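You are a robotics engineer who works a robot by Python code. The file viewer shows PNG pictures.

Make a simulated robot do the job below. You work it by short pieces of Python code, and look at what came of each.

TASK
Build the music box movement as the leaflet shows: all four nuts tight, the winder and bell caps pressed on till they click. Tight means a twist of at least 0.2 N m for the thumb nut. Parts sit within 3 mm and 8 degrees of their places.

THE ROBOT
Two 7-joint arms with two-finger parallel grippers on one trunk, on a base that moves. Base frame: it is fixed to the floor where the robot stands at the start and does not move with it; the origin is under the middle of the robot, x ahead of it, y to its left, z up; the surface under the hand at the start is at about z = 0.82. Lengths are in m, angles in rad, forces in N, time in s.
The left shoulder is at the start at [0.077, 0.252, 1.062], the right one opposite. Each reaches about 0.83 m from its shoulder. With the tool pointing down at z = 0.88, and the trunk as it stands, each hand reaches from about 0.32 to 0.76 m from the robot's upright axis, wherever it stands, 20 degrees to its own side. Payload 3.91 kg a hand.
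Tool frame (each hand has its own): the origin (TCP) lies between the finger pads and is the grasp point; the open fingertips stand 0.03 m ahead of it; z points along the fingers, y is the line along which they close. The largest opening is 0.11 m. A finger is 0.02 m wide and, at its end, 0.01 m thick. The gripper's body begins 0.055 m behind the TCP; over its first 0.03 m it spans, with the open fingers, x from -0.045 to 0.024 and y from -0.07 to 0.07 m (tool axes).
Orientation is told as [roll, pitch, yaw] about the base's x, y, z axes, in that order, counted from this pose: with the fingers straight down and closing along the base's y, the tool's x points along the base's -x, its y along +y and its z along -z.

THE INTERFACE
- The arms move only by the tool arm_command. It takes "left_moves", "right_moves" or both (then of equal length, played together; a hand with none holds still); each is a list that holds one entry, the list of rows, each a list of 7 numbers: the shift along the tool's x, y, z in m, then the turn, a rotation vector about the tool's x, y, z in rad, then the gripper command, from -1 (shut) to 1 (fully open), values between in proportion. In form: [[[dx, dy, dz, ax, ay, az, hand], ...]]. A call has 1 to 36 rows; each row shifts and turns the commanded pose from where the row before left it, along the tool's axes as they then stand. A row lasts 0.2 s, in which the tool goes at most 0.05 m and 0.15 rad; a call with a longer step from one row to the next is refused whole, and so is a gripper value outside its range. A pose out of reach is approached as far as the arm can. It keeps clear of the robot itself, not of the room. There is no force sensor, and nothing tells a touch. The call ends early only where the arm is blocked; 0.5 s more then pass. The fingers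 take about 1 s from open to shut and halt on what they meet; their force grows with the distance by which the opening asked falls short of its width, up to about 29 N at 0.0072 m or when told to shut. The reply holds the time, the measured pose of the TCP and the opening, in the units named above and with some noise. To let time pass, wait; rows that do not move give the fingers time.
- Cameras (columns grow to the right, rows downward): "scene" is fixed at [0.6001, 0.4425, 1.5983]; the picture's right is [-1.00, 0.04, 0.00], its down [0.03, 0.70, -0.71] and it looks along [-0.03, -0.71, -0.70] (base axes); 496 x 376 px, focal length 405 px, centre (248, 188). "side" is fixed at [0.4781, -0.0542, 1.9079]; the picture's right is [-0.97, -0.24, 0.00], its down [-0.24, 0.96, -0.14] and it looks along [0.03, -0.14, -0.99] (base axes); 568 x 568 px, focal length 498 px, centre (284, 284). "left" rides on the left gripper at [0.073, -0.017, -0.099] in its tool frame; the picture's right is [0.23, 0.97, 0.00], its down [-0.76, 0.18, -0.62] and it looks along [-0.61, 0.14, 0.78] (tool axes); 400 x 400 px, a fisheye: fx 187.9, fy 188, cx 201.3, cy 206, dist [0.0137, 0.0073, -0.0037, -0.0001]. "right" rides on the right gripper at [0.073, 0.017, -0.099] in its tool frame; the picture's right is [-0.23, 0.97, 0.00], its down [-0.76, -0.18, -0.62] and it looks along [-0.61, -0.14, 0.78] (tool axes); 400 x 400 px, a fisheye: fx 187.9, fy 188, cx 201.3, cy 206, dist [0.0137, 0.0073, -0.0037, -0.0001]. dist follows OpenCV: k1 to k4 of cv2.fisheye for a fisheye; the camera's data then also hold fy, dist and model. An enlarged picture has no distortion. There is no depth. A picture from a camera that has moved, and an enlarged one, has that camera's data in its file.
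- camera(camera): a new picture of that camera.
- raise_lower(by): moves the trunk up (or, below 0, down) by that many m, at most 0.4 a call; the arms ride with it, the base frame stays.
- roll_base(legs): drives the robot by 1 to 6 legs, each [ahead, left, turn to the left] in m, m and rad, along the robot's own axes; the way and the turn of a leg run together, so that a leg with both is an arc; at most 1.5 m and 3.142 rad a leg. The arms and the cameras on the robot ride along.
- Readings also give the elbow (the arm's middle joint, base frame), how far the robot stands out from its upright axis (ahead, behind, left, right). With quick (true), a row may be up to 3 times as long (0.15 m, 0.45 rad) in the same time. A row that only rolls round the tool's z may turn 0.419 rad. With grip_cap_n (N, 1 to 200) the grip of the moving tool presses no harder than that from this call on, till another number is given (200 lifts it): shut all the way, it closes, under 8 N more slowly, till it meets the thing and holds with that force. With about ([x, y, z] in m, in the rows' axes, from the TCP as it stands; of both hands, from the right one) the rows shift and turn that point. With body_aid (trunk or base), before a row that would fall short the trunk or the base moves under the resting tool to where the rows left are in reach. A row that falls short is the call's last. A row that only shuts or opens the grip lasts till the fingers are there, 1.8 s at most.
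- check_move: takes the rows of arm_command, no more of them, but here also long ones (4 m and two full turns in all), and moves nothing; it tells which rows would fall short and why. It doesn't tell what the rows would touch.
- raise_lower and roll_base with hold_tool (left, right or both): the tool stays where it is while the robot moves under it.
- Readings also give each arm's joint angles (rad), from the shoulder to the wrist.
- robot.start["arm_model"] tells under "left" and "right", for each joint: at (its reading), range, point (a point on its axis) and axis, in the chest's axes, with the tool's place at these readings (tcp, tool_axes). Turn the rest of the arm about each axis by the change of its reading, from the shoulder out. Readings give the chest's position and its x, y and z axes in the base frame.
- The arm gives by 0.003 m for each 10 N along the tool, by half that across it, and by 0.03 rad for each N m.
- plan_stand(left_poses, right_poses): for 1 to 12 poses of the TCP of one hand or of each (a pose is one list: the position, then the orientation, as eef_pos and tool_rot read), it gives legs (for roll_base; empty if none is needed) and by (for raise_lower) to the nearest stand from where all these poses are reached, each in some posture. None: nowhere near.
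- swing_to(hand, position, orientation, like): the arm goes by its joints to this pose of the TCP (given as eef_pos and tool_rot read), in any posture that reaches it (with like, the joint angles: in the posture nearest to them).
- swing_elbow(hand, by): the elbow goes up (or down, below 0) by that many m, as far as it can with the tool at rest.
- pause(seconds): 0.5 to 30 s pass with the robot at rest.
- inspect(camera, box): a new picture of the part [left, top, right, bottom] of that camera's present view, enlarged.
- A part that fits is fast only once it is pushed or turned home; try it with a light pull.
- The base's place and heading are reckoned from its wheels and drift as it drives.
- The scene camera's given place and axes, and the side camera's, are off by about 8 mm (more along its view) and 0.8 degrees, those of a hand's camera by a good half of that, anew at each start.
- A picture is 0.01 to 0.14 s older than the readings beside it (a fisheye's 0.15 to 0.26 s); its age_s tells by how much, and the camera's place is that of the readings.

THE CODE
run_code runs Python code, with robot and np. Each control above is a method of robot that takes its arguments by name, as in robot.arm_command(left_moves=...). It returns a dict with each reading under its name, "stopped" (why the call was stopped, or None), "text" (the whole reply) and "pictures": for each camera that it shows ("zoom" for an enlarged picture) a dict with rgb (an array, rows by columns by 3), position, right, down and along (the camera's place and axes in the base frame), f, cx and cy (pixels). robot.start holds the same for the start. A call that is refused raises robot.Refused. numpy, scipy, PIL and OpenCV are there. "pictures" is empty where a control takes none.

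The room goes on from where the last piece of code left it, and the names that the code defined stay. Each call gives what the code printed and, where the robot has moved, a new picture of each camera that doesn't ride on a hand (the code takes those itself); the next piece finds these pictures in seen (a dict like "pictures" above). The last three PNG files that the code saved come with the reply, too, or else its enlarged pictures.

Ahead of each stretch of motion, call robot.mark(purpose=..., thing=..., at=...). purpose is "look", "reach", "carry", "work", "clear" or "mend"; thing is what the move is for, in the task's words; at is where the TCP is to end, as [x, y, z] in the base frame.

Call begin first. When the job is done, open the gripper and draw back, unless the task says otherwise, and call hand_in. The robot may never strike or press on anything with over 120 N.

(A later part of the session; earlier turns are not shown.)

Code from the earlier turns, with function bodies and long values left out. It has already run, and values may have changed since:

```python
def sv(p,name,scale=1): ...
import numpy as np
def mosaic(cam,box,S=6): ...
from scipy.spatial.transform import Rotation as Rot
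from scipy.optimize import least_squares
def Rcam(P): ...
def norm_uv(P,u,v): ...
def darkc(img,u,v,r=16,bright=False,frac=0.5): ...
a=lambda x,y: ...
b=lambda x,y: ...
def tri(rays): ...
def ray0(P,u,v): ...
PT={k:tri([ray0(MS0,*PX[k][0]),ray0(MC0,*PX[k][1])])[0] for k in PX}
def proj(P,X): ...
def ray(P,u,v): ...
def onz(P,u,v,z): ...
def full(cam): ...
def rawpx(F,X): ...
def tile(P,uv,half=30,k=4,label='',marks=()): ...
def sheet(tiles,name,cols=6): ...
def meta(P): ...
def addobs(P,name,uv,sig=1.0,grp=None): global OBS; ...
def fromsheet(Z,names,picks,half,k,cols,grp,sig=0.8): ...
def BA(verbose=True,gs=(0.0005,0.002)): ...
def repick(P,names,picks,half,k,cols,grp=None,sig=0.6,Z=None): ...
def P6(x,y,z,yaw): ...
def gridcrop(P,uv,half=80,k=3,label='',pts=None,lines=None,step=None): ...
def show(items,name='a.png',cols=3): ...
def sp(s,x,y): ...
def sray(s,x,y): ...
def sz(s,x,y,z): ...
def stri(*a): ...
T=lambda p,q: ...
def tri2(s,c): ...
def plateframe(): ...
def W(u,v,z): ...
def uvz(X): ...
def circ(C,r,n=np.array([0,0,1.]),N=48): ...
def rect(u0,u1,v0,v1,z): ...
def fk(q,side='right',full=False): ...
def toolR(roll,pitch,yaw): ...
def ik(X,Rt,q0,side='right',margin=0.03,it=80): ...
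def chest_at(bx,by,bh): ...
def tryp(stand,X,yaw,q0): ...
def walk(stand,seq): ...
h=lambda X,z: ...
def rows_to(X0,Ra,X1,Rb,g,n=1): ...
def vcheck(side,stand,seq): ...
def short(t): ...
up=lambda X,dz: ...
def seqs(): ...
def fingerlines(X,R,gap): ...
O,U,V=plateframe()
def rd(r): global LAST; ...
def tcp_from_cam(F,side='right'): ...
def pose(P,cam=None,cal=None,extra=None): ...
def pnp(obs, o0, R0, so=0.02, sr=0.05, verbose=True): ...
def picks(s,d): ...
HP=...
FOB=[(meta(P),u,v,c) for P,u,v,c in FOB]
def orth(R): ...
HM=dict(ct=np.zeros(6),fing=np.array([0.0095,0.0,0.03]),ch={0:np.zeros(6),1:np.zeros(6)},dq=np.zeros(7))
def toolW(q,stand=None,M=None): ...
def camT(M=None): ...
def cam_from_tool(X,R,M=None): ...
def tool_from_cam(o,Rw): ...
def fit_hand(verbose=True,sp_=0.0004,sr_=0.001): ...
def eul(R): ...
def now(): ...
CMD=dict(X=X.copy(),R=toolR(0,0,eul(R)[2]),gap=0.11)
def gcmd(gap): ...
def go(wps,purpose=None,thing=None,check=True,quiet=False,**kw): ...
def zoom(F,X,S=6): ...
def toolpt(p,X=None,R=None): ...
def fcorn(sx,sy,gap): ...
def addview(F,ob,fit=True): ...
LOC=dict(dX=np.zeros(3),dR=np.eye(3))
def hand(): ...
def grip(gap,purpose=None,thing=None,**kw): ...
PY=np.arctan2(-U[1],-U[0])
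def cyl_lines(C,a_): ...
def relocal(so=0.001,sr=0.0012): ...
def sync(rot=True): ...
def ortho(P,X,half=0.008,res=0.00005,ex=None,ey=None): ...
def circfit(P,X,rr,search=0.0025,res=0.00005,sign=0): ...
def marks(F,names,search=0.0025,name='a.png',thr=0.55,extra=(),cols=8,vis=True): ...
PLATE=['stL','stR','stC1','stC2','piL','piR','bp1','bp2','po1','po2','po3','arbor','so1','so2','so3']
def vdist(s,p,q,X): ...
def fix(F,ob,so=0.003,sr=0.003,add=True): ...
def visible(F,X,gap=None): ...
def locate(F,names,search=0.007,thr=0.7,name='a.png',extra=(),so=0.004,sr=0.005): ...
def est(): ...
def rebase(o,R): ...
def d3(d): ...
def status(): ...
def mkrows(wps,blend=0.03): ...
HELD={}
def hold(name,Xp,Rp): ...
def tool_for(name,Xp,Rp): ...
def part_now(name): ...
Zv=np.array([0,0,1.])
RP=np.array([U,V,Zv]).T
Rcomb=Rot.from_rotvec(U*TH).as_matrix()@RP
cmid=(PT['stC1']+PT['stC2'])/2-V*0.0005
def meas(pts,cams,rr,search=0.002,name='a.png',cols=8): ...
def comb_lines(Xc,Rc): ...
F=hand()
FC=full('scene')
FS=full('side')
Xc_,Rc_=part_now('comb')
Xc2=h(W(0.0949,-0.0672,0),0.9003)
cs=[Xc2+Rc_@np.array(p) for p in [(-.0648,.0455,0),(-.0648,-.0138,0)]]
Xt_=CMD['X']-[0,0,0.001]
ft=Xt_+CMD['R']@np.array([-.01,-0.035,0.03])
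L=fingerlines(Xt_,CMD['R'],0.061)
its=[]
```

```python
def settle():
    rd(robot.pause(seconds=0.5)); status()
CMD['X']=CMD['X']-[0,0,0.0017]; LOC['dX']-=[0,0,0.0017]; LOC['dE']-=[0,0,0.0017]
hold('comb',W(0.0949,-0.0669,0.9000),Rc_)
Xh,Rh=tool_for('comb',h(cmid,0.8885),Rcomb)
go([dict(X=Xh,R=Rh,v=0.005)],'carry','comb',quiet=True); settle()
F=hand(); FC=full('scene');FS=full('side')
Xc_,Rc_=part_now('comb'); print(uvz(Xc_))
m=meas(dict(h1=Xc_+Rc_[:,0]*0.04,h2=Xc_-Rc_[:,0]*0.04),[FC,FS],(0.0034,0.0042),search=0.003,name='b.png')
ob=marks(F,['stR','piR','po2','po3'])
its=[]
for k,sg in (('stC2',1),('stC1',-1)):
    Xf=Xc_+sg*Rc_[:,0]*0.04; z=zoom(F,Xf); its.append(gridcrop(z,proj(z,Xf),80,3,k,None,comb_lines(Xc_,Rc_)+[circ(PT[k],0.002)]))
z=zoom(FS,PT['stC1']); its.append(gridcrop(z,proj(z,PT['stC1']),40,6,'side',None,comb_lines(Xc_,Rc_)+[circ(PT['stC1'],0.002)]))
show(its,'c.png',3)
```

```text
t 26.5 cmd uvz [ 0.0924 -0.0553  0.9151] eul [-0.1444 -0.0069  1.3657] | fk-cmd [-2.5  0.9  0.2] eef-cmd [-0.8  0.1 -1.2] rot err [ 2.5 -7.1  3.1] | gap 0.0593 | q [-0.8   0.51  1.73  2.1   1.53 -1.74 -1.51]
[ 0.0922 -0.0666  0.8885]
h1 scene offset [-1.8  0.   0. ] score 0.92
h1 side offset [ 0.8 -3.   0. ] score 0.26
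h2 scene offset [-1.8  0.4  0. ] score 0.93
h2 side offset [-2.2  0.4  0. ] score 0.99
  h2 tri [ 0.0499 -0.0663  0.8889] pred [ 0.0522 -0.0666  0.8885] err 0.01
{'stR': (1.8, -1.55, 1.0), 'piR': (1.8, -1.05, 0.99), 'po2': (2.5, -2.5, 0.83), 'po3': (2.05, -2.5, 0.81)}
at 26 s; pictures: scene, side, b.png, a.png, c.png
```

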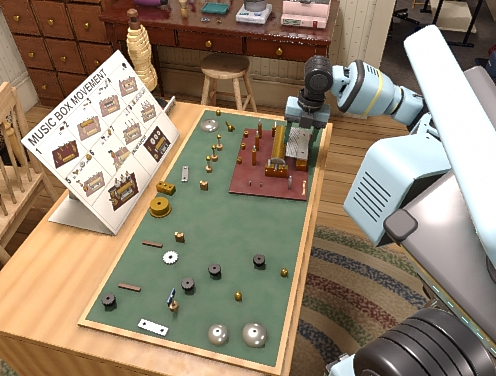

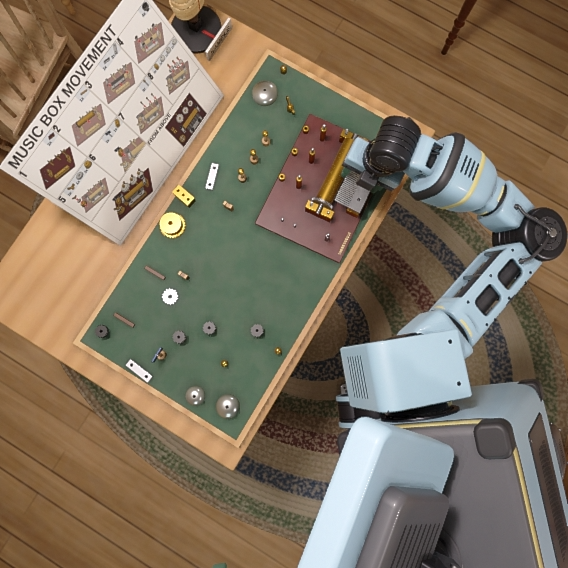

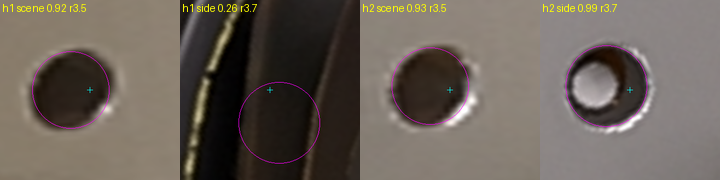

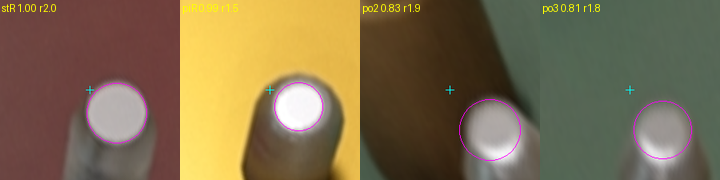

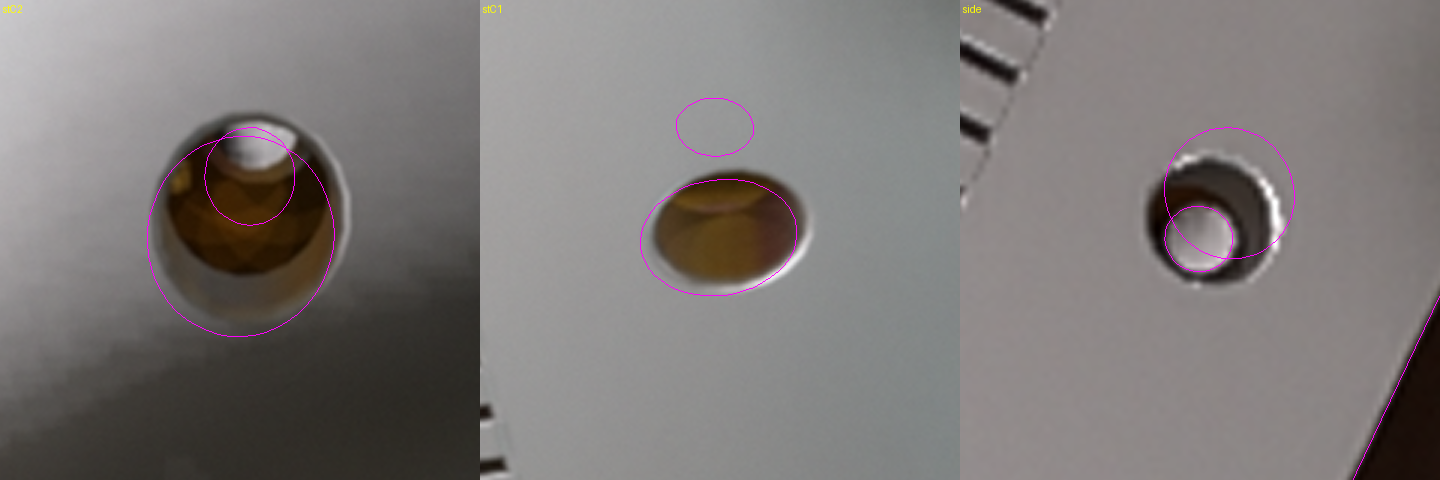

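```python
def fkpose():
    X,R=now(); return X+LOC['dX'],LOC['dR']@R
def sync():
    X,R=fkpose(); CMD['X']=X.copy(); CMD['R']=R.copy()
def est(): return fkpose()
def status():
    X,R=fkpose(); print('t %.1f'%LAST['time_s'],'fk uvz',uvz(X),'eul',eul(R),'| fk-cmd',d3(X-CMD['X']),'eef-fk',d3(np.array(LAST['right_eef_pos'])+LOC['dE']-X),'rot err',np.round(Rot.from_matrix(R@CMD['R'].T).as_rotvec()*1000,1),'| gap',LAST['right_finger_gap'],'| q',np.round(LAST['right_joint angles'],3))
def part_fk(name):
    X,R=fkpose(); t,Rr=HELD[name]; return X+R@t,R@Rr
print('comb by fk',uvz(part_fk('comb')[0]))
d=U*0.0021-V*0.0002+np.array([0,0,-0.002])
go([dict(X=CMD['X']+d,v=0.003)],'carry','comb',quiet=True); settle()
Xc_,Rc_=part_fk('comb'); print('comb by fk',uvz(Xc_))
F=hand(); FC=full('scene');FS=full('side')
m=meas(dict(h1=Xc_+Rc_[:,0]*0.04,h2=Xc_-Rc_[:,0]*0.04),[FC,FS],(0.0034,0.0042),search=0.003,name='b.png')
its=[]
for k,sg in (('stC2',1),):
    Xf=Xc_+sg*Rc_[:,0]*0.04; z=zoom(F,Xf); its.append(gridcrop(z,proj(z,Xf),80,3,k,None,comb_lines(Xc_,Rc_)+[circ(PT[k],0.002)]))
z=zoom(FS,PT['stC1']); its.append(gridcrop(z,proj(z,PT['stC1']),40,6,'side',None,comb_lines(Xc_,Rc_)+[circ(PT['stC1'],0.002)]))
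show(its,'c.png',3)
```

```text
comb by fk [ 0.0897 -0.0655  0.8886]
t 27.5 fk uvz [ 0.0926 -0.054   0.913 ] eul [-0.1448 -0.0067  1.3668] | fk-cmd [-1.9  1.5 -0.1] eef-fk [ 0.8 -0.6  0.2] rot err [ 2.2 -7.4  4.2] | gap 0.0593 | q [-0.799  0.508  1.719  2.096  1.525 -1.733 -1.518]
comb by fk [ 0.0924 -0.0652  0.8863]
h1 scene offset [ 1.1 -1.1  0. ] score 0.93
h1 side offset [-2.7 -2.5  0. ] score 0.40
h2 scene offset [ 0.7 -0.4  0. ] score 0.95
h2 side offset [ 0.2 -0.5  0. ] score 0.85
  h2 tri [ 0.0524 -0.0658  0.887 ] pred [ 0.0524 -0.0653  0.8864] err 0.03
at 28 s; pictures: scene, side, b.png, c.png
```

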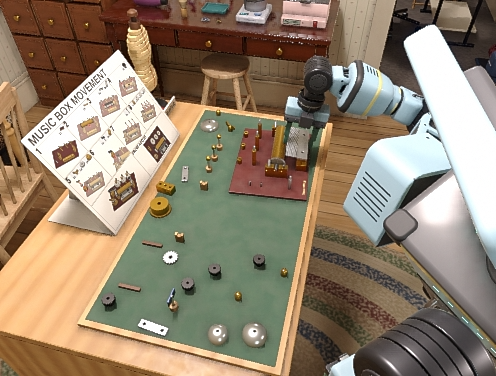

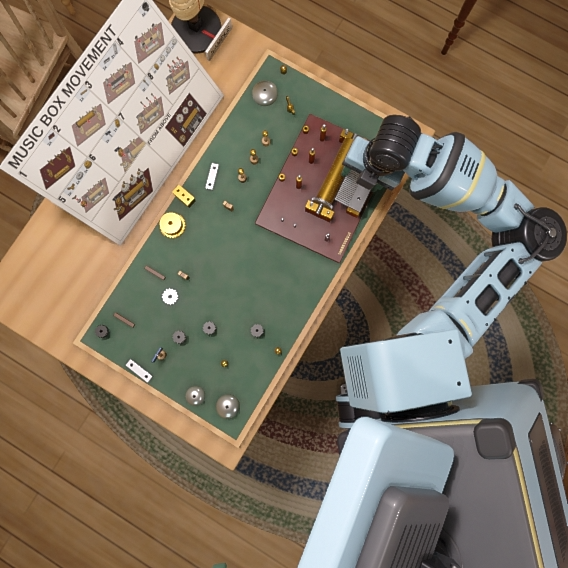

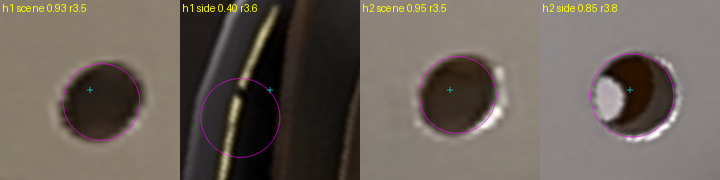

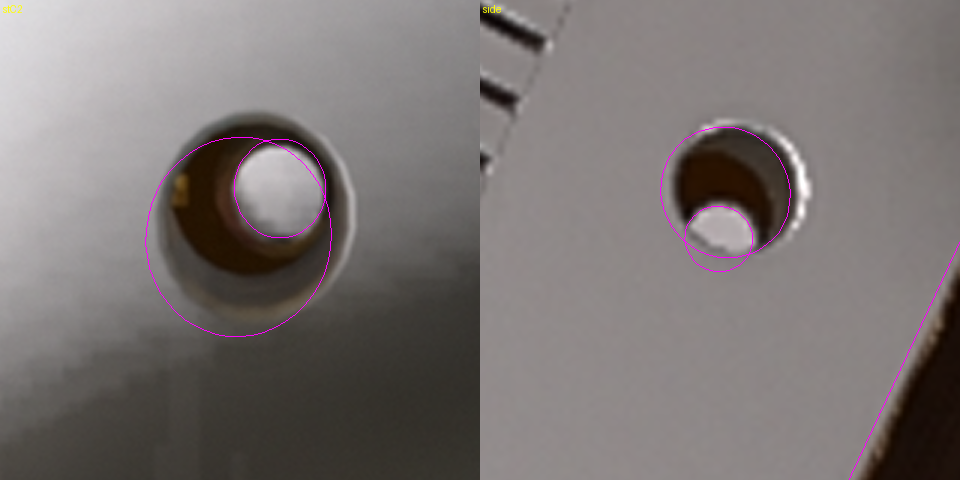

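```python
d=-U*0.0003-V*0.0009
go([dict(X=CMD['X']+d+[0,0,-0.001],t=1,v=0.003,b=0),dict(X=CMD['X']+d+[0,0,-0.006],v=0.002)],'carry','comb',quiet=True); settle()
Xc_,Rc_=part_fk('comb'); print('comb by fk',uvz(Xc_))
F=hand(); FC=full('scene');FS=full('side')
its=[]
Xf=Xc_+Rc_[:,0]*0.04; z=zoom(F,Xf); its.append(gridcrop(z,proj(z,Xf),80,3,k,None,comb_lines(Xc_,Rc_)+[circ(PT['stC2'],0.002)]))
z=zoom(FS,PT['stC1']); its.append(gridcrop(z,proj(z,PT['stC1']),40,6,'side',None,comb_lines(Xc_,Rc_)+[circ(PT['stC1'],0.002)]))
Xf=W(0.085,-0.035,0.885); z=zoom(FC,Xf); its.append(gridcrop(z,proj(z,Xf),120,2,'scene'))
show(its,'c.png',3)
```

```text
t 29.1 fk uvz [ 0.0926 -0.0553  0.9074] eul [-0.146  -0.008   1.3678] | fk-cmd [-1.6  1.1  0.3] eef-fk [ 1.7 -0.9 -0.6] rot err [ 3.3 -8.9  5.2] | gap 0.0593 | q [-0.792  0.499  1.703  2.1    1.515 -1.723 -1.524]
comb by fk [ 0.0923 -0.0664  0.8807]
at 29 s; pictures: scene, side, c.png
```

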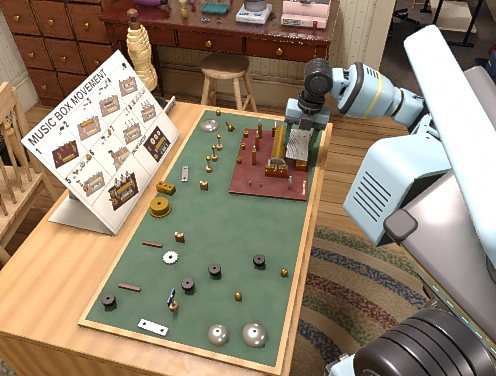

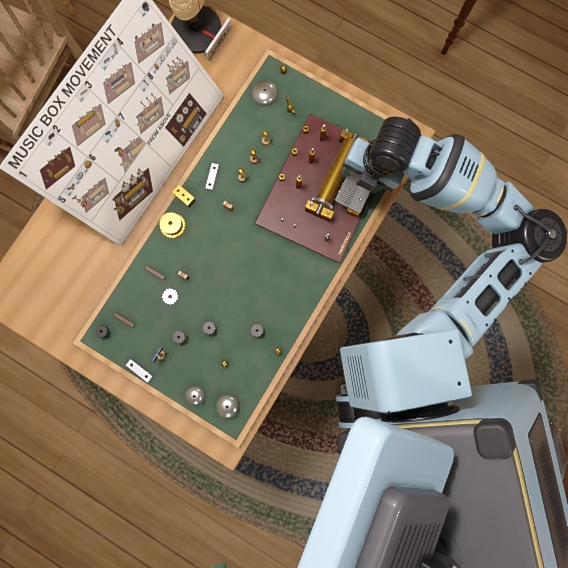

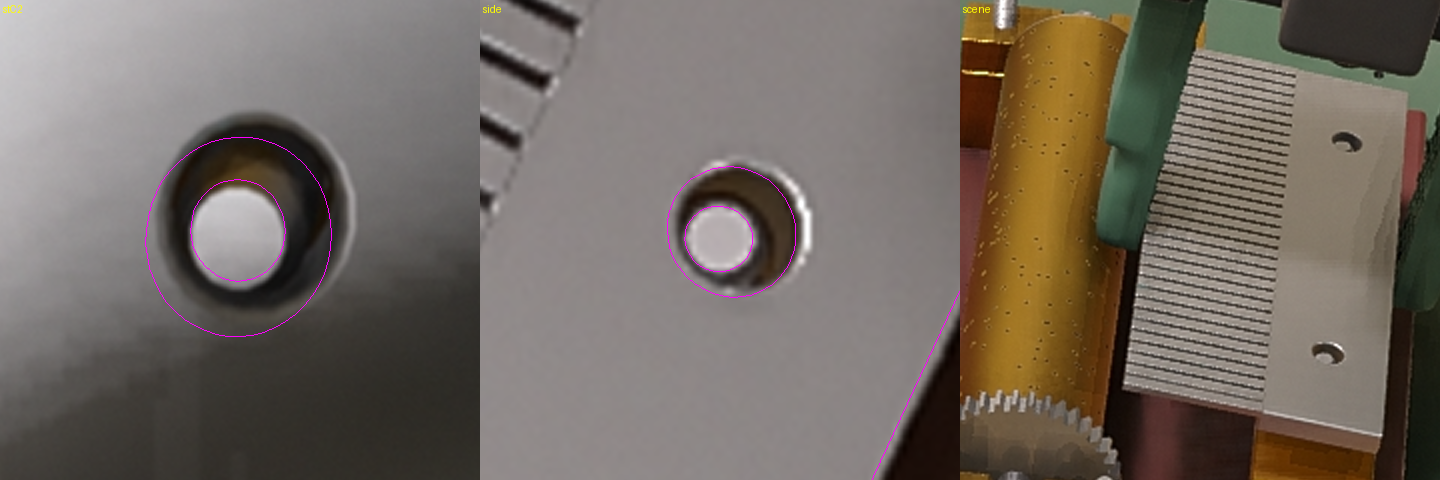

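```python
grip(0.065,'clear','comb'); settle()
F=hand(); FC=full('scene');FS=full('side')
Lc=comb_lines(W(0.0922,-0.0661,0.868),RP)
its=[]
for P,Xf,S in [(FC,W(0.085,-0.045,0.87),6),(FS,W(0.06,-0.045,0.87),6),(F,W(0.13,-0.045,0.87),2.5)]:
    z=zoom(P,Xf,S); its.append(gridcrop(z,proj(z,Xf),160,1.5,P['cam'],None,Lc))
show(its,'c.png',3)
```

```text
t 29.8 fk uvz [ 0.0926 -0.0553  0.9074] eul [-0.146  -0.008   1.3678] | fk-cmd [-1.6  1.1  0.3] eef-fk [ 1.6 -0.8 -0.3] rot err [ 3.3 -8.9  5.2] | gap 0.0653 | q [-0.792  0.499  1.703  2.1    1.515 -1.723 -1.524]
t 30.3 fk uvz [ 0.0926 -0.0553  0.9074] eul [-0.146  -0.008   1.3678] | fk-cmd [-1.6  1.1  0.3] eef-fk [ 1.7 -0.9 -0.3] rot err [ 3.3 -8.9  5.2] | gap 0.0653 | q [-0.792  0.499  1.703  2.1    1.515 -1.723 -1.524]
at 30 s; pictures: scene, side, c.png
```

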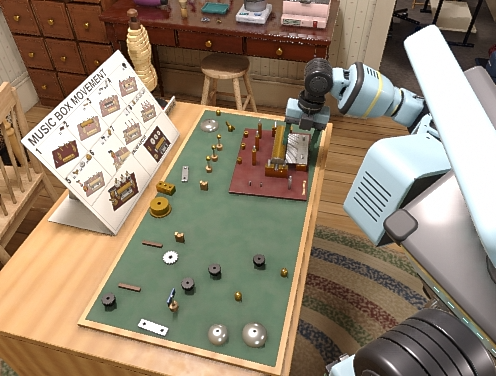

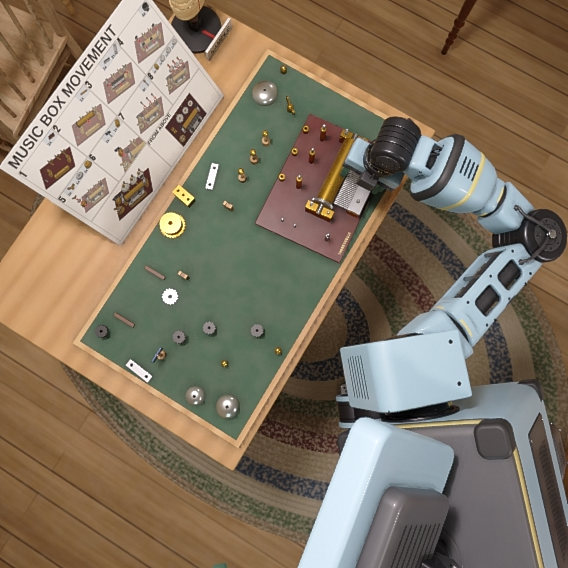

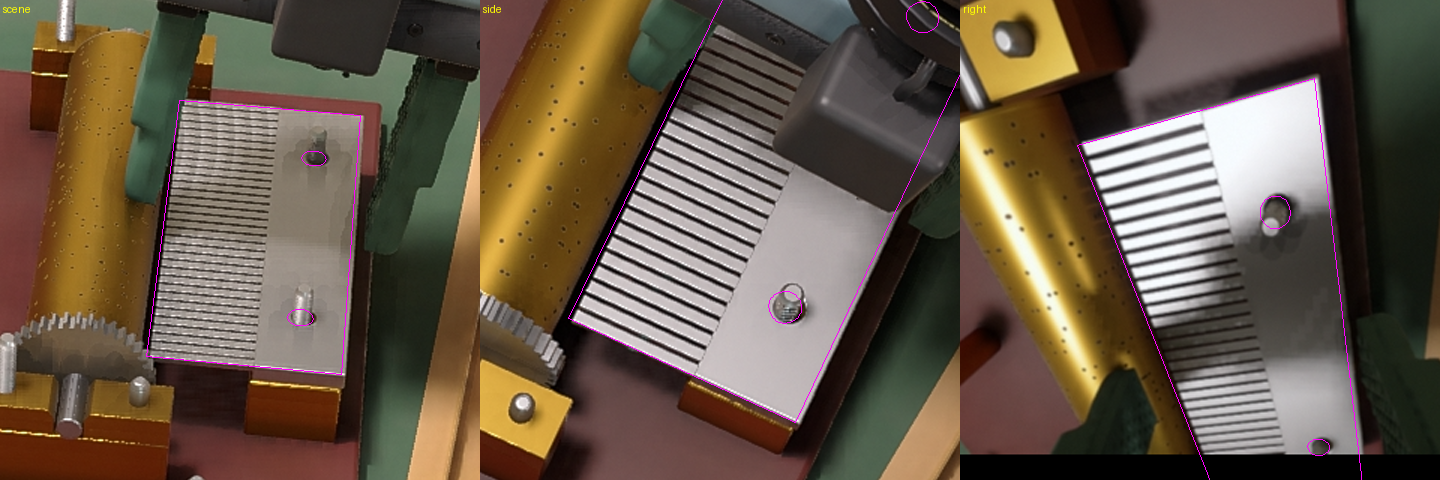

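```python
cp={'bR1':W(0.1862,0.0298,0.874),'bR2':W(0.1862,-0.030,0.874),'bR3':W(0.1702,-0.030,0.874),'bR4':W(0.1702,0.0298,0.874)}
PT.update(cp)
ob=marks(F,['stR','stC1','stC2','piR','po2','po3','so2','so1'],thr=0.6)
its=[]
for k in cp:
    z=zoom(F,PT[k]); its.append(gridcrop(z,proj(z,PT[k]),30,5,k,[PT[k]]))
z=zoom(FS,PT['stR']); 
show(its,'b.png',4)
```

```text
{'stR': (-0.95, -0.95, 0.97), 'stC1': (0.6, -0.35, 0.73), 'stC2': (-0.15, 0.15, 1.0), 'piR': (-0.8, -0.4, 0.99), 'po2': (0.35, -2.4, 0.95), 'po3': (-0.75, -2.5, 0.71), 'so2': (-0.45, -1.85, 0.57), 'so1': (-0.1, -1.8, 0.52)}
at 30 s; pictures: a.png, b.png
```

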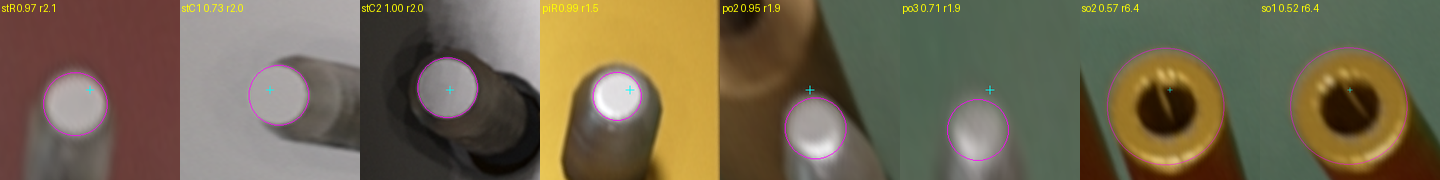

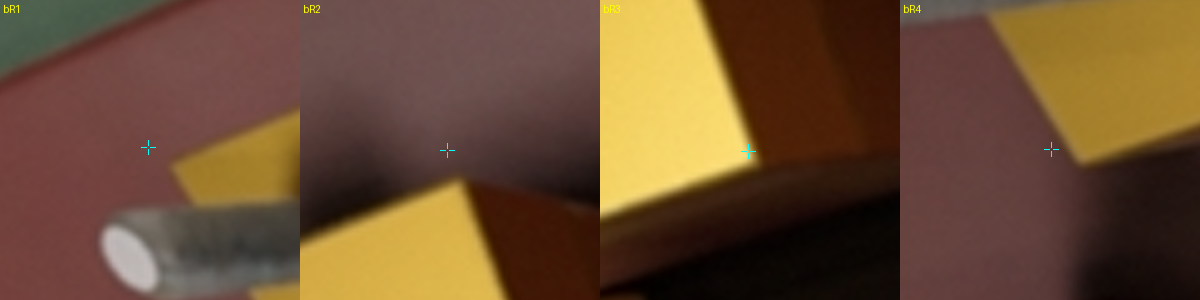

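```python
obv=list(ob.values())+[(meta(P),u,v,X) for P,u,v,X in picks('b',dict(bR1=(170,165),bR2=(461,178),bR3=(758,163),bR4=(1083,167)))]
o,R=pnp(obv,F['o'],F['R']); X,Rt_=tool_from_cam(o,R); print(uvz(X),eul(Rt_))
HP[:]=[HP[0],HP[-1],dict(stand=1,q=F['q'],ob=obv,o=o,R=R,eef=np.array(LAST['right_eef_pos']))]
Xt_,Rt_=fkpose(); its=[]; gap=0.0653
for c in [(1,1),(1,-1),(-1,-1)]:
    Xf=Xt_+Rt_@fcorn(*c,gap); z=zoom(F,Xf); P=dict(z); P['rgb']=np.clip((z['rgb']/255.)**0.6*255,0,255).astype(np.uint8); its.append(gridcrop(P,proj(z,Xf),48,5,str(c),[Xf]))
L=fingerlines(Xt_,Rt_,gap+0.0016)
for P,c in [(FC,(-1,1)),(FC,(-1,-1)),(FS,(-1,-1))]:
    Xf=Xt_+Rt_@fcorn(*c,gap+0.006); z=zoom(P,Xf); z['rgb']=np.clip((z['rgb']/255.)**0.6*255,0,255).astype(np.uint8); its.append(gridcrop(z,proj(z,Xf),40,6,P['cam'],None,L))
show(its,'a.png',3)
```

```text
pnp shift [-0.0009  0.0005  0.0013  0.0041 -0.0066  0.0003] res px [0.4 0.9 1.2 0.5 0.7 0.1 0.9 0.3 1.9 0.2]
[ 0.0928 -0.0556  0.9085] [-0.1499 -0.0036  1.3627]
at 30 s; pictures: a.png
```

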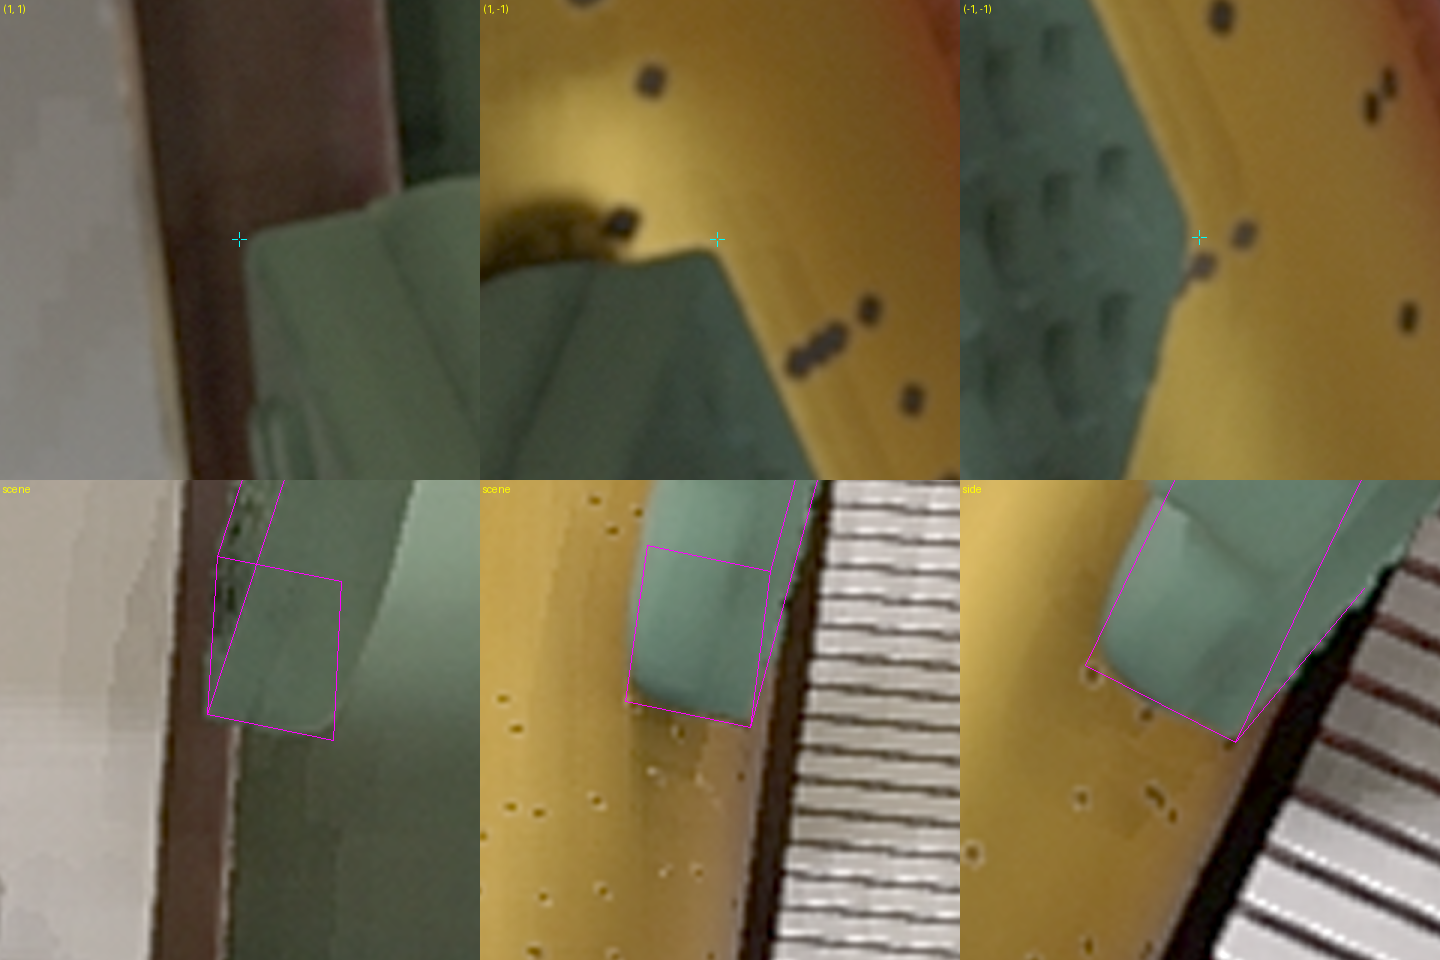

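```python
FOB+=[(meta(sp('a',*xy)[0]),*sp('a',*xy)[1:],(*c,0.0653)) for xy,c in [((244,236),(1,1)),((713,246),(1,-1)),((1193,228),(-1,-1))]]
HP[-1]['true']=Xt_.copy()
def fit_hand(verbose=True,sp_=0.0008,sr_=0.002):
    sts=sorted(HM['ch']); n=len(HP)
    def un(x):
        M=dict(ct=x[:6],fing=x[6:9],dq=x[9:16],ch={s:x[16+6*i:22+6*i] for i,s in enumerate(sts)}); return M,x[16+6*len(sts):].reshape(-1,6)
    pre=[]
    for hp in HP:
        ob=hp['ob']; X=np.array([o[3] for o in ob]); f=np.array([o[0]['f'] for o in ob]); d=np.linalg.norm(X-hp['o'],axis=1)
        pre.append((np.array([norm_uv(*o[:3]) for o in ob]),f/np.hypot(0.5,0.00015/d*f),X))
    def res(x):
        M,E=un(x); r=[M['ct']/np.array([.004]*3+[.007]*3),(M['fing']-[0.0098,0.0007,0.03])/[.0005,.0003,.0002],M['dq']/0.005]
        for s in sts: r.append(M['ch'][s]/np.array([.005,.005,.005,.005,.005,.006]))
        r.append((E/np.array([sp_]*3+[sr_]*3)).ravel())
        for hp,(nn,w,X),e in zip(HP,pre,E):
            Xt,Rt_=toolW(hp['q'],hp['stand'],M); o,R=cam_from_tool(Xt+e[:3],Rot.from_rotvec(e[3:]).as_matrix()@Rt_,M)
            q=(X-o)@R; r.append(((q[:,:2]/q[:,2:]-nn)*w[:,None]).ravel())
            if 'true' in hp: r.append((Xt+e[:3]-hp['true'])/0.00025)
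        t,Rc=camT(M)
        for P,u,v,(sx,sy,gap) in FOB:
            q=(np.array([sx*M['fing'][0],sy*(gap/2+M['fing'][1]),M['fing'][2]])-t)@Rc; r.append((q[:2]/q[2]-norm_uv(P,u,v))*P['f']/1.0)
        return np.concatenate(r)
    x0=np.r_[HM['ct'],HM['fing'],HM['dq'],np.concatenate([HM['ch'][s] for s in sts]),np.zeros(6*n)]
    s=least_squares(res,x0,x_scale=1e-3,loss='soft_l1',f_scale=2); M,E=un(s.x)
    old=fkpose(); HM.update(M); Xf,Rf=now(); LOC['dX']=old[0]-Xf; LOC['dR']=old[1]@Rf.T
    if verbose:
        print('cost',round(s.cost,1),'ct',HM['ct'],'fing',HM['fing'],'dq',HM['dq']); print('ch',HM['ch']); print('E mm/mrad\n',np.round(E*1000,1)[-8:])
        print('finger res',np.round(res(s.x)[-2*len(FOB):],1))
    return E
E=fit_hand(); print(LOC['dX'],Rot.from_matrix(LOC['dR']).as_rotvec())
def far(): 
    LOC['dX']=np.zeros(3); LOC['dR']=np.eye(3); sync()
sync()
sA=(PT['sA1']+PT['sA2'])/2; d=PT['sA2']-PT['sA1']; sAyaw=np.arctan2(d[1],d[0])-np.pi/2; print(sA,sAyaw)
go([dict(X=h(CMD['X'],0.975),yaw=PY,b=0.03),dict(X=h(sA,0.975),yaw=sAyaw,gap=0.078,b=0.05),dict(X=h(sA,0.885),v=0.03)],'reach','bearing strap',quiet=True); settle()
F=hand(); sv(F,'b.png',2)
ob=locate(F,['sA1','sA2','bk1','bk2','bk3','barrel','so1','so2','so3'])
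```

```text
cost 13.7 ct [-0.0034  0.0003  0.0021 -0.0047  0.0027 -0.0004] fing [0.0098 0.0007 0.0299] dq [ 0.0013  0.0013 -0.0006  0.      0.002   0.0015 -0.0015]
ch {0: array([ 0.0018, -0.0016, -0.0016,  0.0006,  0.0006, -0.0005]), 1: array([-0.0001, -0.0029,  0.0004,  0.0012, -0.0015,  0.0022])}
E mm/mrad
 [[ 0.  -0.  -0.  -0.  -0.  -0.1]
 [ 0.2  0.2  0.   0.  -0.   1.6]
 [-0.2 -0.2  0.   0.3 -0.2 -1.2]]
finger res [-0.3 -0.2  0.2 -0.7  0.8  0.  -0.5 -0.5  0.1  0.6 -0.2 -1.2 -0.1  1.2]
[-0.0003 -0.0004 -0.0001] [0.0052 0.0024 0.0036]
[ 0.7331 -0.3979  0.8369] 0.015478400367642697
t 34.4 fk uvz [-0.0201  0.2535  0.884 ] eul [-0.0003  0.0027  0.0113] | fk-cmd [ 3.2  2.5 -1. ] eef-fk [ 1.   0.2 -0.5] rot err [-0.3  2.7 -4.2] | gap 0.0785 | q [-0.984  1.552  1.583  1.243  1.55  -1.609  0.049]
{'sA1': (-0.1, 0.05, 0.94), 'sA2': (-0.05, -0.05, 0.97)}
pnp shift [-0.     -0.0001  0.0001  0.0001 -0.0003  0.0012] res px [0.2 0.2]
FIX [ 0.735  -0.4016  0.884 ] uvz [-0.0201  0.2536  0.884 ] eul [0.0008 0.0027 0.009 ] true-cmd mm(u,v,z) [ 3.16  2.59 -1.02] rot read [-0.009, 0.001, 0.004]
at 34 s; pictures: scene, side, b.png, a.png
```

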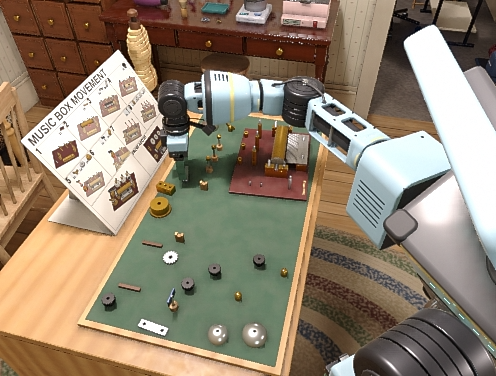

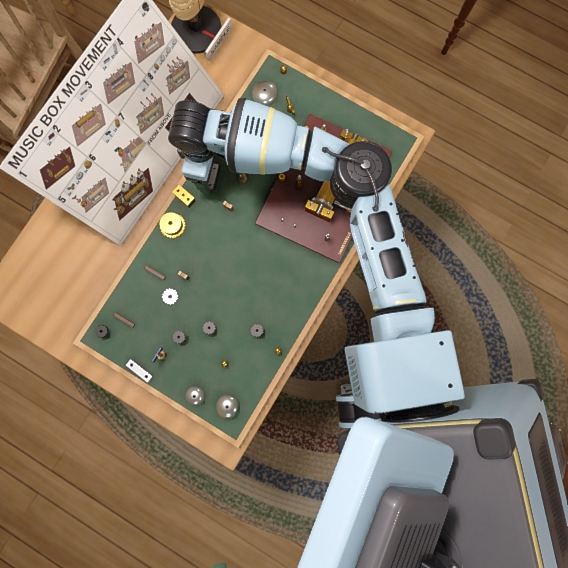

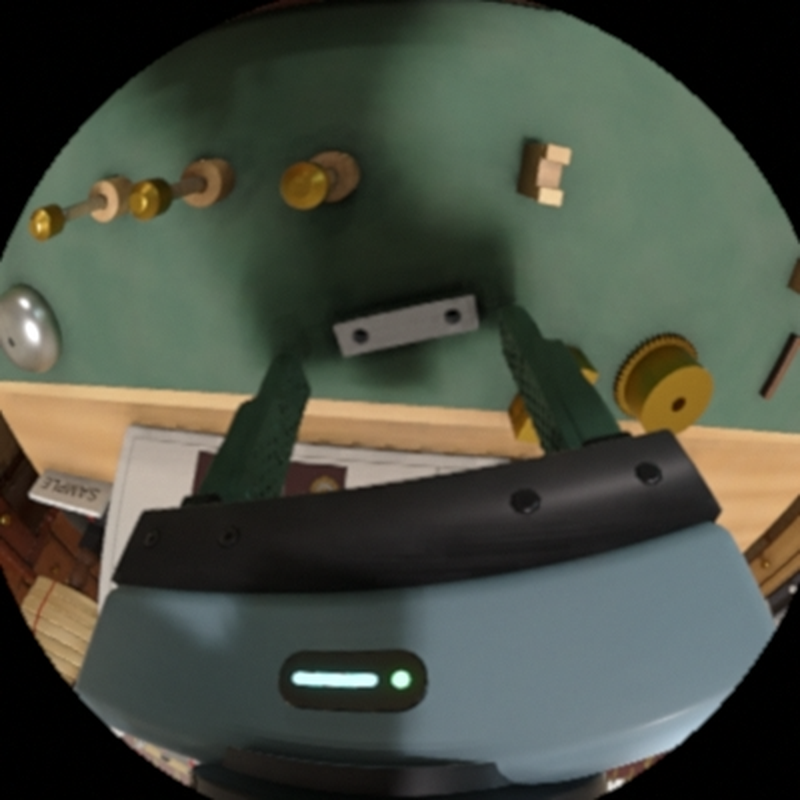

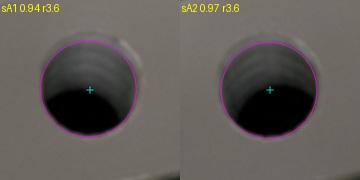

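```python
go([dict(X=h(sA,0.872),yaw=sAyaw,v=0.012),dict(X=h(sA,0.8618),v=0.008)],'reach','bearing strap')
grip(0.0,grip_cap_n=18)
F=hand(); ob=marks(F,['sA1','sA2'],search=0.002)
X,R=fkpose(); print(X-h(sA,X[2]))
```

```text
t 35.2 fk uvz [-0.0236  0.2503  0.8623] eul [0.0017 0.003  0.0165] | fk-cmd [-0.3 -0.7  0.5] eef-fk [ 0.3 -0.  -1.4] rot err [1.6 3.1 1. ] | gap 0.0785 | q [-1.007  1.543  1.536  1.269  1.573 -1.543  0.059]
t 36.4 fk uvz [-0.0232  0.2504  0.8623] eul [-0.0003  0.0029  0.0176] | fk-cmd [ 0.  -0.6  0.5] eef-fk [ 0.1 -0.3 -1.1] rot err [-0.4  2.9  2.1] | gap 0.0593 | q [-1.007  1.543  1.536  1.269  1.571 -1.543  0.058]
{'sA1': (-0.1, -0.25, 0.69), 'sA2': (-0.05, -0.2, 0.84)}
[-0.0006  0.0001  0.    ]
at 36 s; pictures: scene, side, a.png
```

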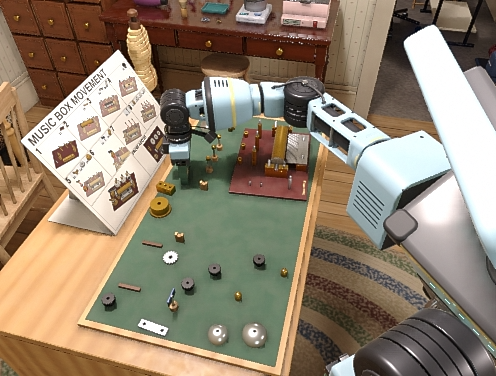

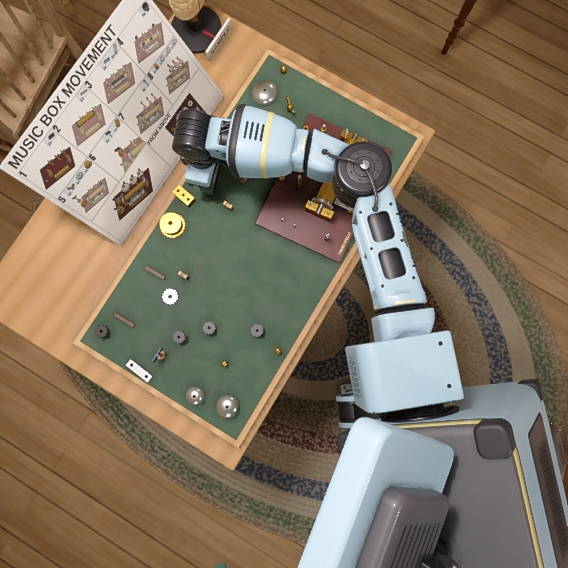

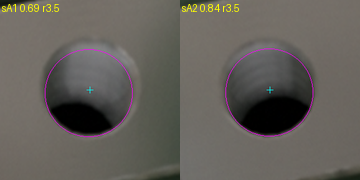

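```python
def hold(name,Xp,Rp):
    X,R=fkpose(); HELD[name]=(R.T@(Xp-X),R.T@Rp)
def frame2(A,B):
    y=B-A; y[2]=0; y/=np.linalg.norm(y); return (A+B)/2,np.array([np.cross(y,Zv),y,Zv]).T
hold('strap',*frame2(PT['sA2'],PT['sA1'])); print(HELD['strap'])
bR=(PT['stR']+PT['piR'])/2
Xh,Rh=tool_for('strap',h(bR,0.912),RP); print(uvz(Xh),eul(Rh))
sync()
go([dict(X=h(CMD['X'],0.875),v=0.015,b=0),dict(X=h(CMD['X'],0.968),b=0.035),dict(X=h(Xh,0.968),R=Rh,b=0.025),dict(X=Xh,v=0.025)],'carry','bearing strap',quiet=True); settle()
F=hand(); sv(F,'b.png',2)
ob=locate(F,PLATE,so=0.0015,sr=0.003)
Xp,Rp=part_fk('strap'); print(uvz(Xp))
FC=full('scene');FS=full('side')
m=meas(dict(h1=Xp+Rp[:,1]*0.02,h2=Xp-Rp[:,1]*0.02),[F,FC,FS],(0.0034,0.0042),search=0.003,name='c.png')
```

```text
(array([-0.0007, -0.0001,  0.0254]), array([[ 1.    ,  0.0021,  0.0029],
       [ 0.0021, -1.    , -0.0003],
       [ 0.0029,  0.0003, -1.    ]]))
[ 0.1788 -0.0002  0.9374] [-0.0003  0.0029  1.3677]
t 40.5 fk uvz [ 0.176  -0.0011  0.9376] eul [-0.0006  0.0058  1.3637] | fk-cmd [-2.8 -0.9  0.2] eef-fk [-2.3 -1.1 -0. ] rot err [-2.8  0.3 -4. ] | gap 0.0593 | q [-0.853  0.792  1.772  1.62   1.457 -1.883 -1.719]
{'stR': (0.9, 0.55, 0.45), 'piR': (0.45, -0.1, 0.71), 'so3': (0.0, 0.0, 0.93)}
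pnp shift [ 0.0002  0.0004  0.      0.0005 -0.0006  0.0023] res px [0.3 0.2]
FIX [ 0.4462 -0.5416  0.9377] uvz [ 0.1759 -0.0006  0.9377] eul [0.0003 0.0061 1.3614] true-cmd mm(u,v,z) [-2.9  -0.36  0.32] rot read [-0.002, 0.012, 1.358]
[ 0.1754 -0.0005  0.9123]
h1 right offset [-0.4  0.1  0. ] score 0.67
h1 scene offset [ 0.3 -0.3  0. ] score 0.98
h1 side offset [-1.2 -0.4  0. ] score 0.38
h2 right offset [-0.2 -0.   0. ] score 0.79
h2 scene offset [ 0.6 -0.2  0. ] score 0.99
h2 side offset [ 0.  -0.2  0. ] score 0.98
  h2 tri [ 0.1752 -0.0206  0.9127] pred [ 0.1753 -0.0205  0.9123] err 0.15
at 40 s; pictures: scene, side, b.png, a.png, c.png
```

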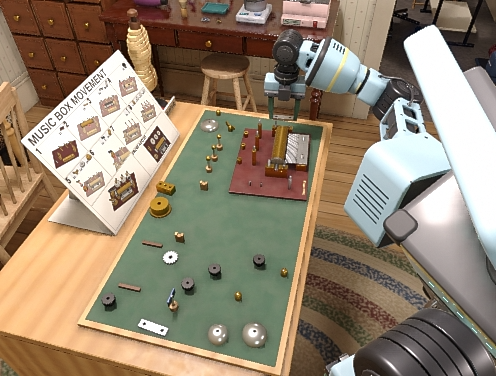

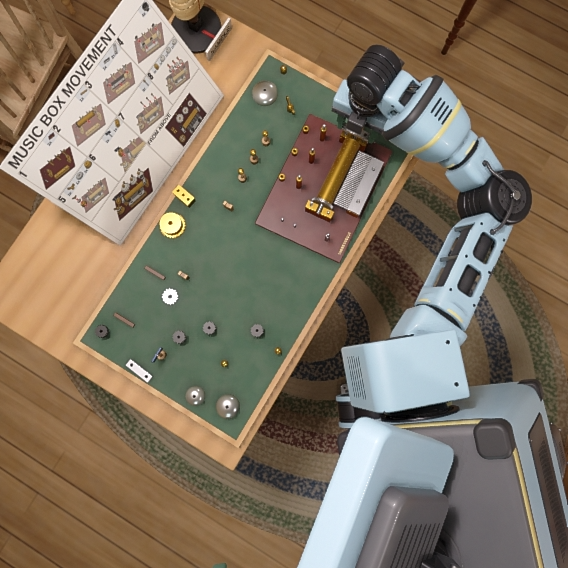

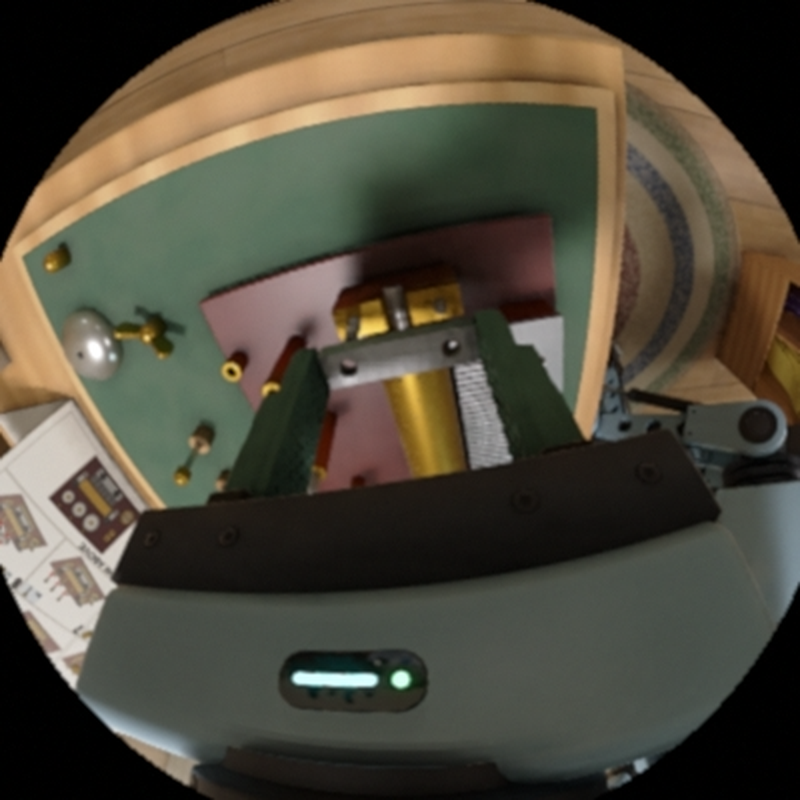

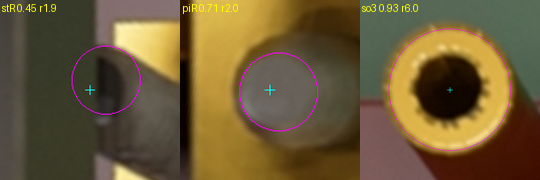

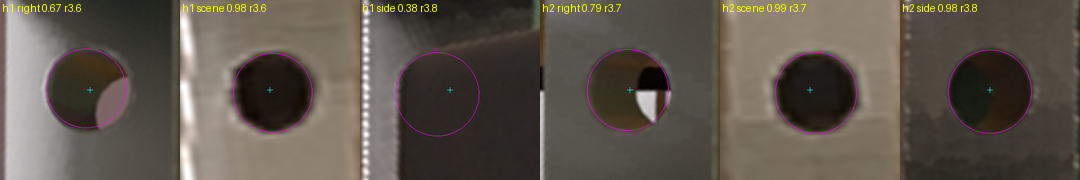

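```python
def adjust(name,dX):
    X,R=fkpose(); t,Rr=HELD[name]; HELD[name]=(t+R.T@dX,Rr)
def align(name,Xp,Rp,thing,tol=0.0005,v=0.006,dz=0.0007,rot=True):
    "bring the held part to Xp; one small correction along with a little more descent, only if needed"
    if rot:
        sync(); Xh,Rh=tool_for(name,Xp,Rp); go([dict(X=Xh,R=Rh,v=v)],'carry',thing,quiet=True)
    else:
        go([dict(X=CMD['X']+Xp-part_fk(name)[0],v=v)],'carry',thing,quiet=True)
    settle()
    for i in range(2):
        e=Xp-part_fk(name)[0]; print('part err',d3(-e))
        if np.hypot(e[0],e[1])<tol: break
        go([dict(X=CMD['X']+[e[0],e[1],-dz if e[2]<0.0003 else 0],v=0.004)],'carry',thing,quiet=True); settle()
    else: print('part err',d3(part_fk(name)[0]-Xp))
def sink(name,z,thing,v=0.004,purpose='carry',xy=None):
    P_=part_fk(name)[0]; d=np.array([0,0,z-P_[2]])
    if xy is not None: d[:2]=np.clip((xy-P_)[:2],-0.0006,0.0006)
    go([dict(X=CMD['X']+d,v=v)],purpose,thing); print('part',uvz(part_fk(name)[0]))
adjust('strap',-U*0.0001-V*0.0002+Zv*0.0003)
align('strap',h(bR,0.9040),RP,'bearing strap')
Xp,Rp=part_fk('strap'); F=hand(); FC=full('scene');FS=full('side')
m=meas(dict(h1=Xp+Rp[:,1]*0.02,h2=Xp-Rp[:,1]*0.02),[FC,FS],(0.0034,0.0042),search=0.002,name='c.png'); print(uvz(Xp),uvz(bR),Rp[:,1]@U)
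```

```text
t 41.8 fk uvz [ 0.1791 -0.0009  0.9286] eul [-0.0089  0.0062  1.3706] | fk-cmd [ 0.2 -0.9 -0.5] eef-fk [ 1.4  0.2 -0.5] rot err [-4.9 -7.7  3. ] | gap 0.0593 | q [-0.84   0.782  1.747  1.618  1.447 -1.857 -1.74 ]
part err [ 0.3 -0.7 -0.5]
t 42.5 fk uvz [ 0.1791 -0.0009  0.9286] eul [-0.0089  0.0062  1.3706] | fk-cmd [ 0.5 -1.6 -0.5] eef-fk [ 1.5  0.1 -0.5] rot err [-4.9 -7.7  3. ] | gap 0.0593 | q [-0.84   0.782  1.747  1.618  1.447 -1.857 -1.74 ]
part err [ 0.3 -0.7 -0.5]
t 43.4 fk uvz [0.1787 0.     0.9281] eul [-0.0071  0.0057  1.3719] | fk-cmd [ 0.4 -1.3 -1. ] eef-fk [ 1.9  0.1 -0.5] rot err [-4.  -6.1  4.3] | gap 0.0593 | q [-0.84   0.785  1.745  1.616  1.447 -1.857 -1.74 ]
part err [-0.1  0.2 -1. ]
h1 scene offset [ 0.2 -0.1  0. ] score 0.98
h1 side offset [-1.4 -1.1  0. ] score 0.38
h2 scene offset [ 0.4 -0.2  0. ] score 0.99
h2 side offset [0. 0. 0.] score 0.98
  h2 tri [ 0.178  -0.02    0.9033] pred [ 0.1782 -0.0199  0.9029] err 0.10
[0.1781 0.0001 0.903 ] [ 0.1782 -0.0001  0.888 ] -0.004302593536691728
at 43 s; pictures: scene, side, c.png
```

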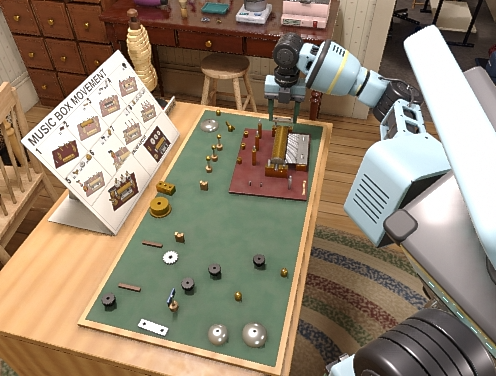

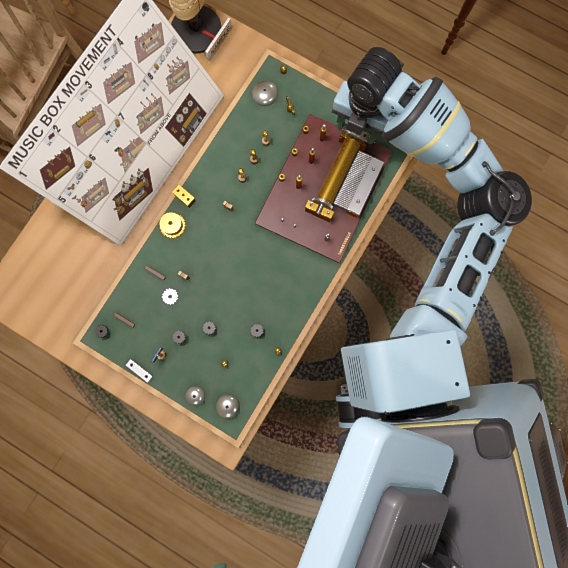

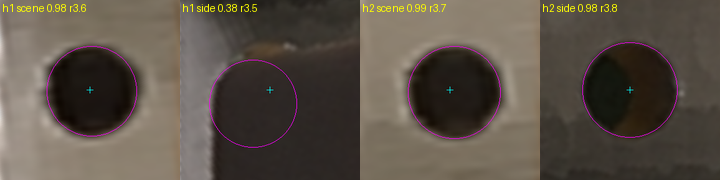

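```python
sink('strap',0.8915,'bearing strap')
sink('strap',0.8822,'bearing strap',xy=bR)
FC=full('scene'); F=hand()
def strap_lines(C,z=0.882):
    u0=uvz(C)[0]; return [rect(u0-.008,u0+.008,-.03,.03,z),circ(W(u0,.02,z),.0038),circ(W(u0,-.02,z),.0038)]
its=[]
for P,S in ((FC,6),(F,2.2)):
    z=zoom(P,h(bR,0.882),S); its.append(gridcrop(z,proj(z,h(bR,0.882)),100 if P is FC else 160,2.4 if P is FC else 1.5,P['cam'],None,strap_lines(bR)))
show(its,'a.png')
```

```text
t 44.3 fk uvz [0.1786 0.0005 0.9174] eul [-0.0092  0.0051  1.3713] | fk-cmd [ 0.3 -0.8 -0.1] eef-fk [ 2.8 -0.5 -1.1] rot err [-3.9 -8.3  3.7] | gap 0.0593 | q [-0.826  0.778  1.714  1.621  1.438 -1.834 -1.74 ]
part [0.178  0.0006 0.8924]
t 45.2 fk uvz [ 0.1789 -0.0004  0.9075] eul [-0.0113  0.0049  1.3708] | fk-cmd [ 0.4 -1.2  0.1] eef-fk [ 2.1  0.4 -0.2] rot err [ -4.1 -10.4   3.2] | gap 0.0593 | q [-0.813  0.768  1.686  1.627  1.429 -1.813 -1.742]
part [ 0.1783 -0.0002  0.8824]
at 45 s; pictures: scene, side, a.png
```

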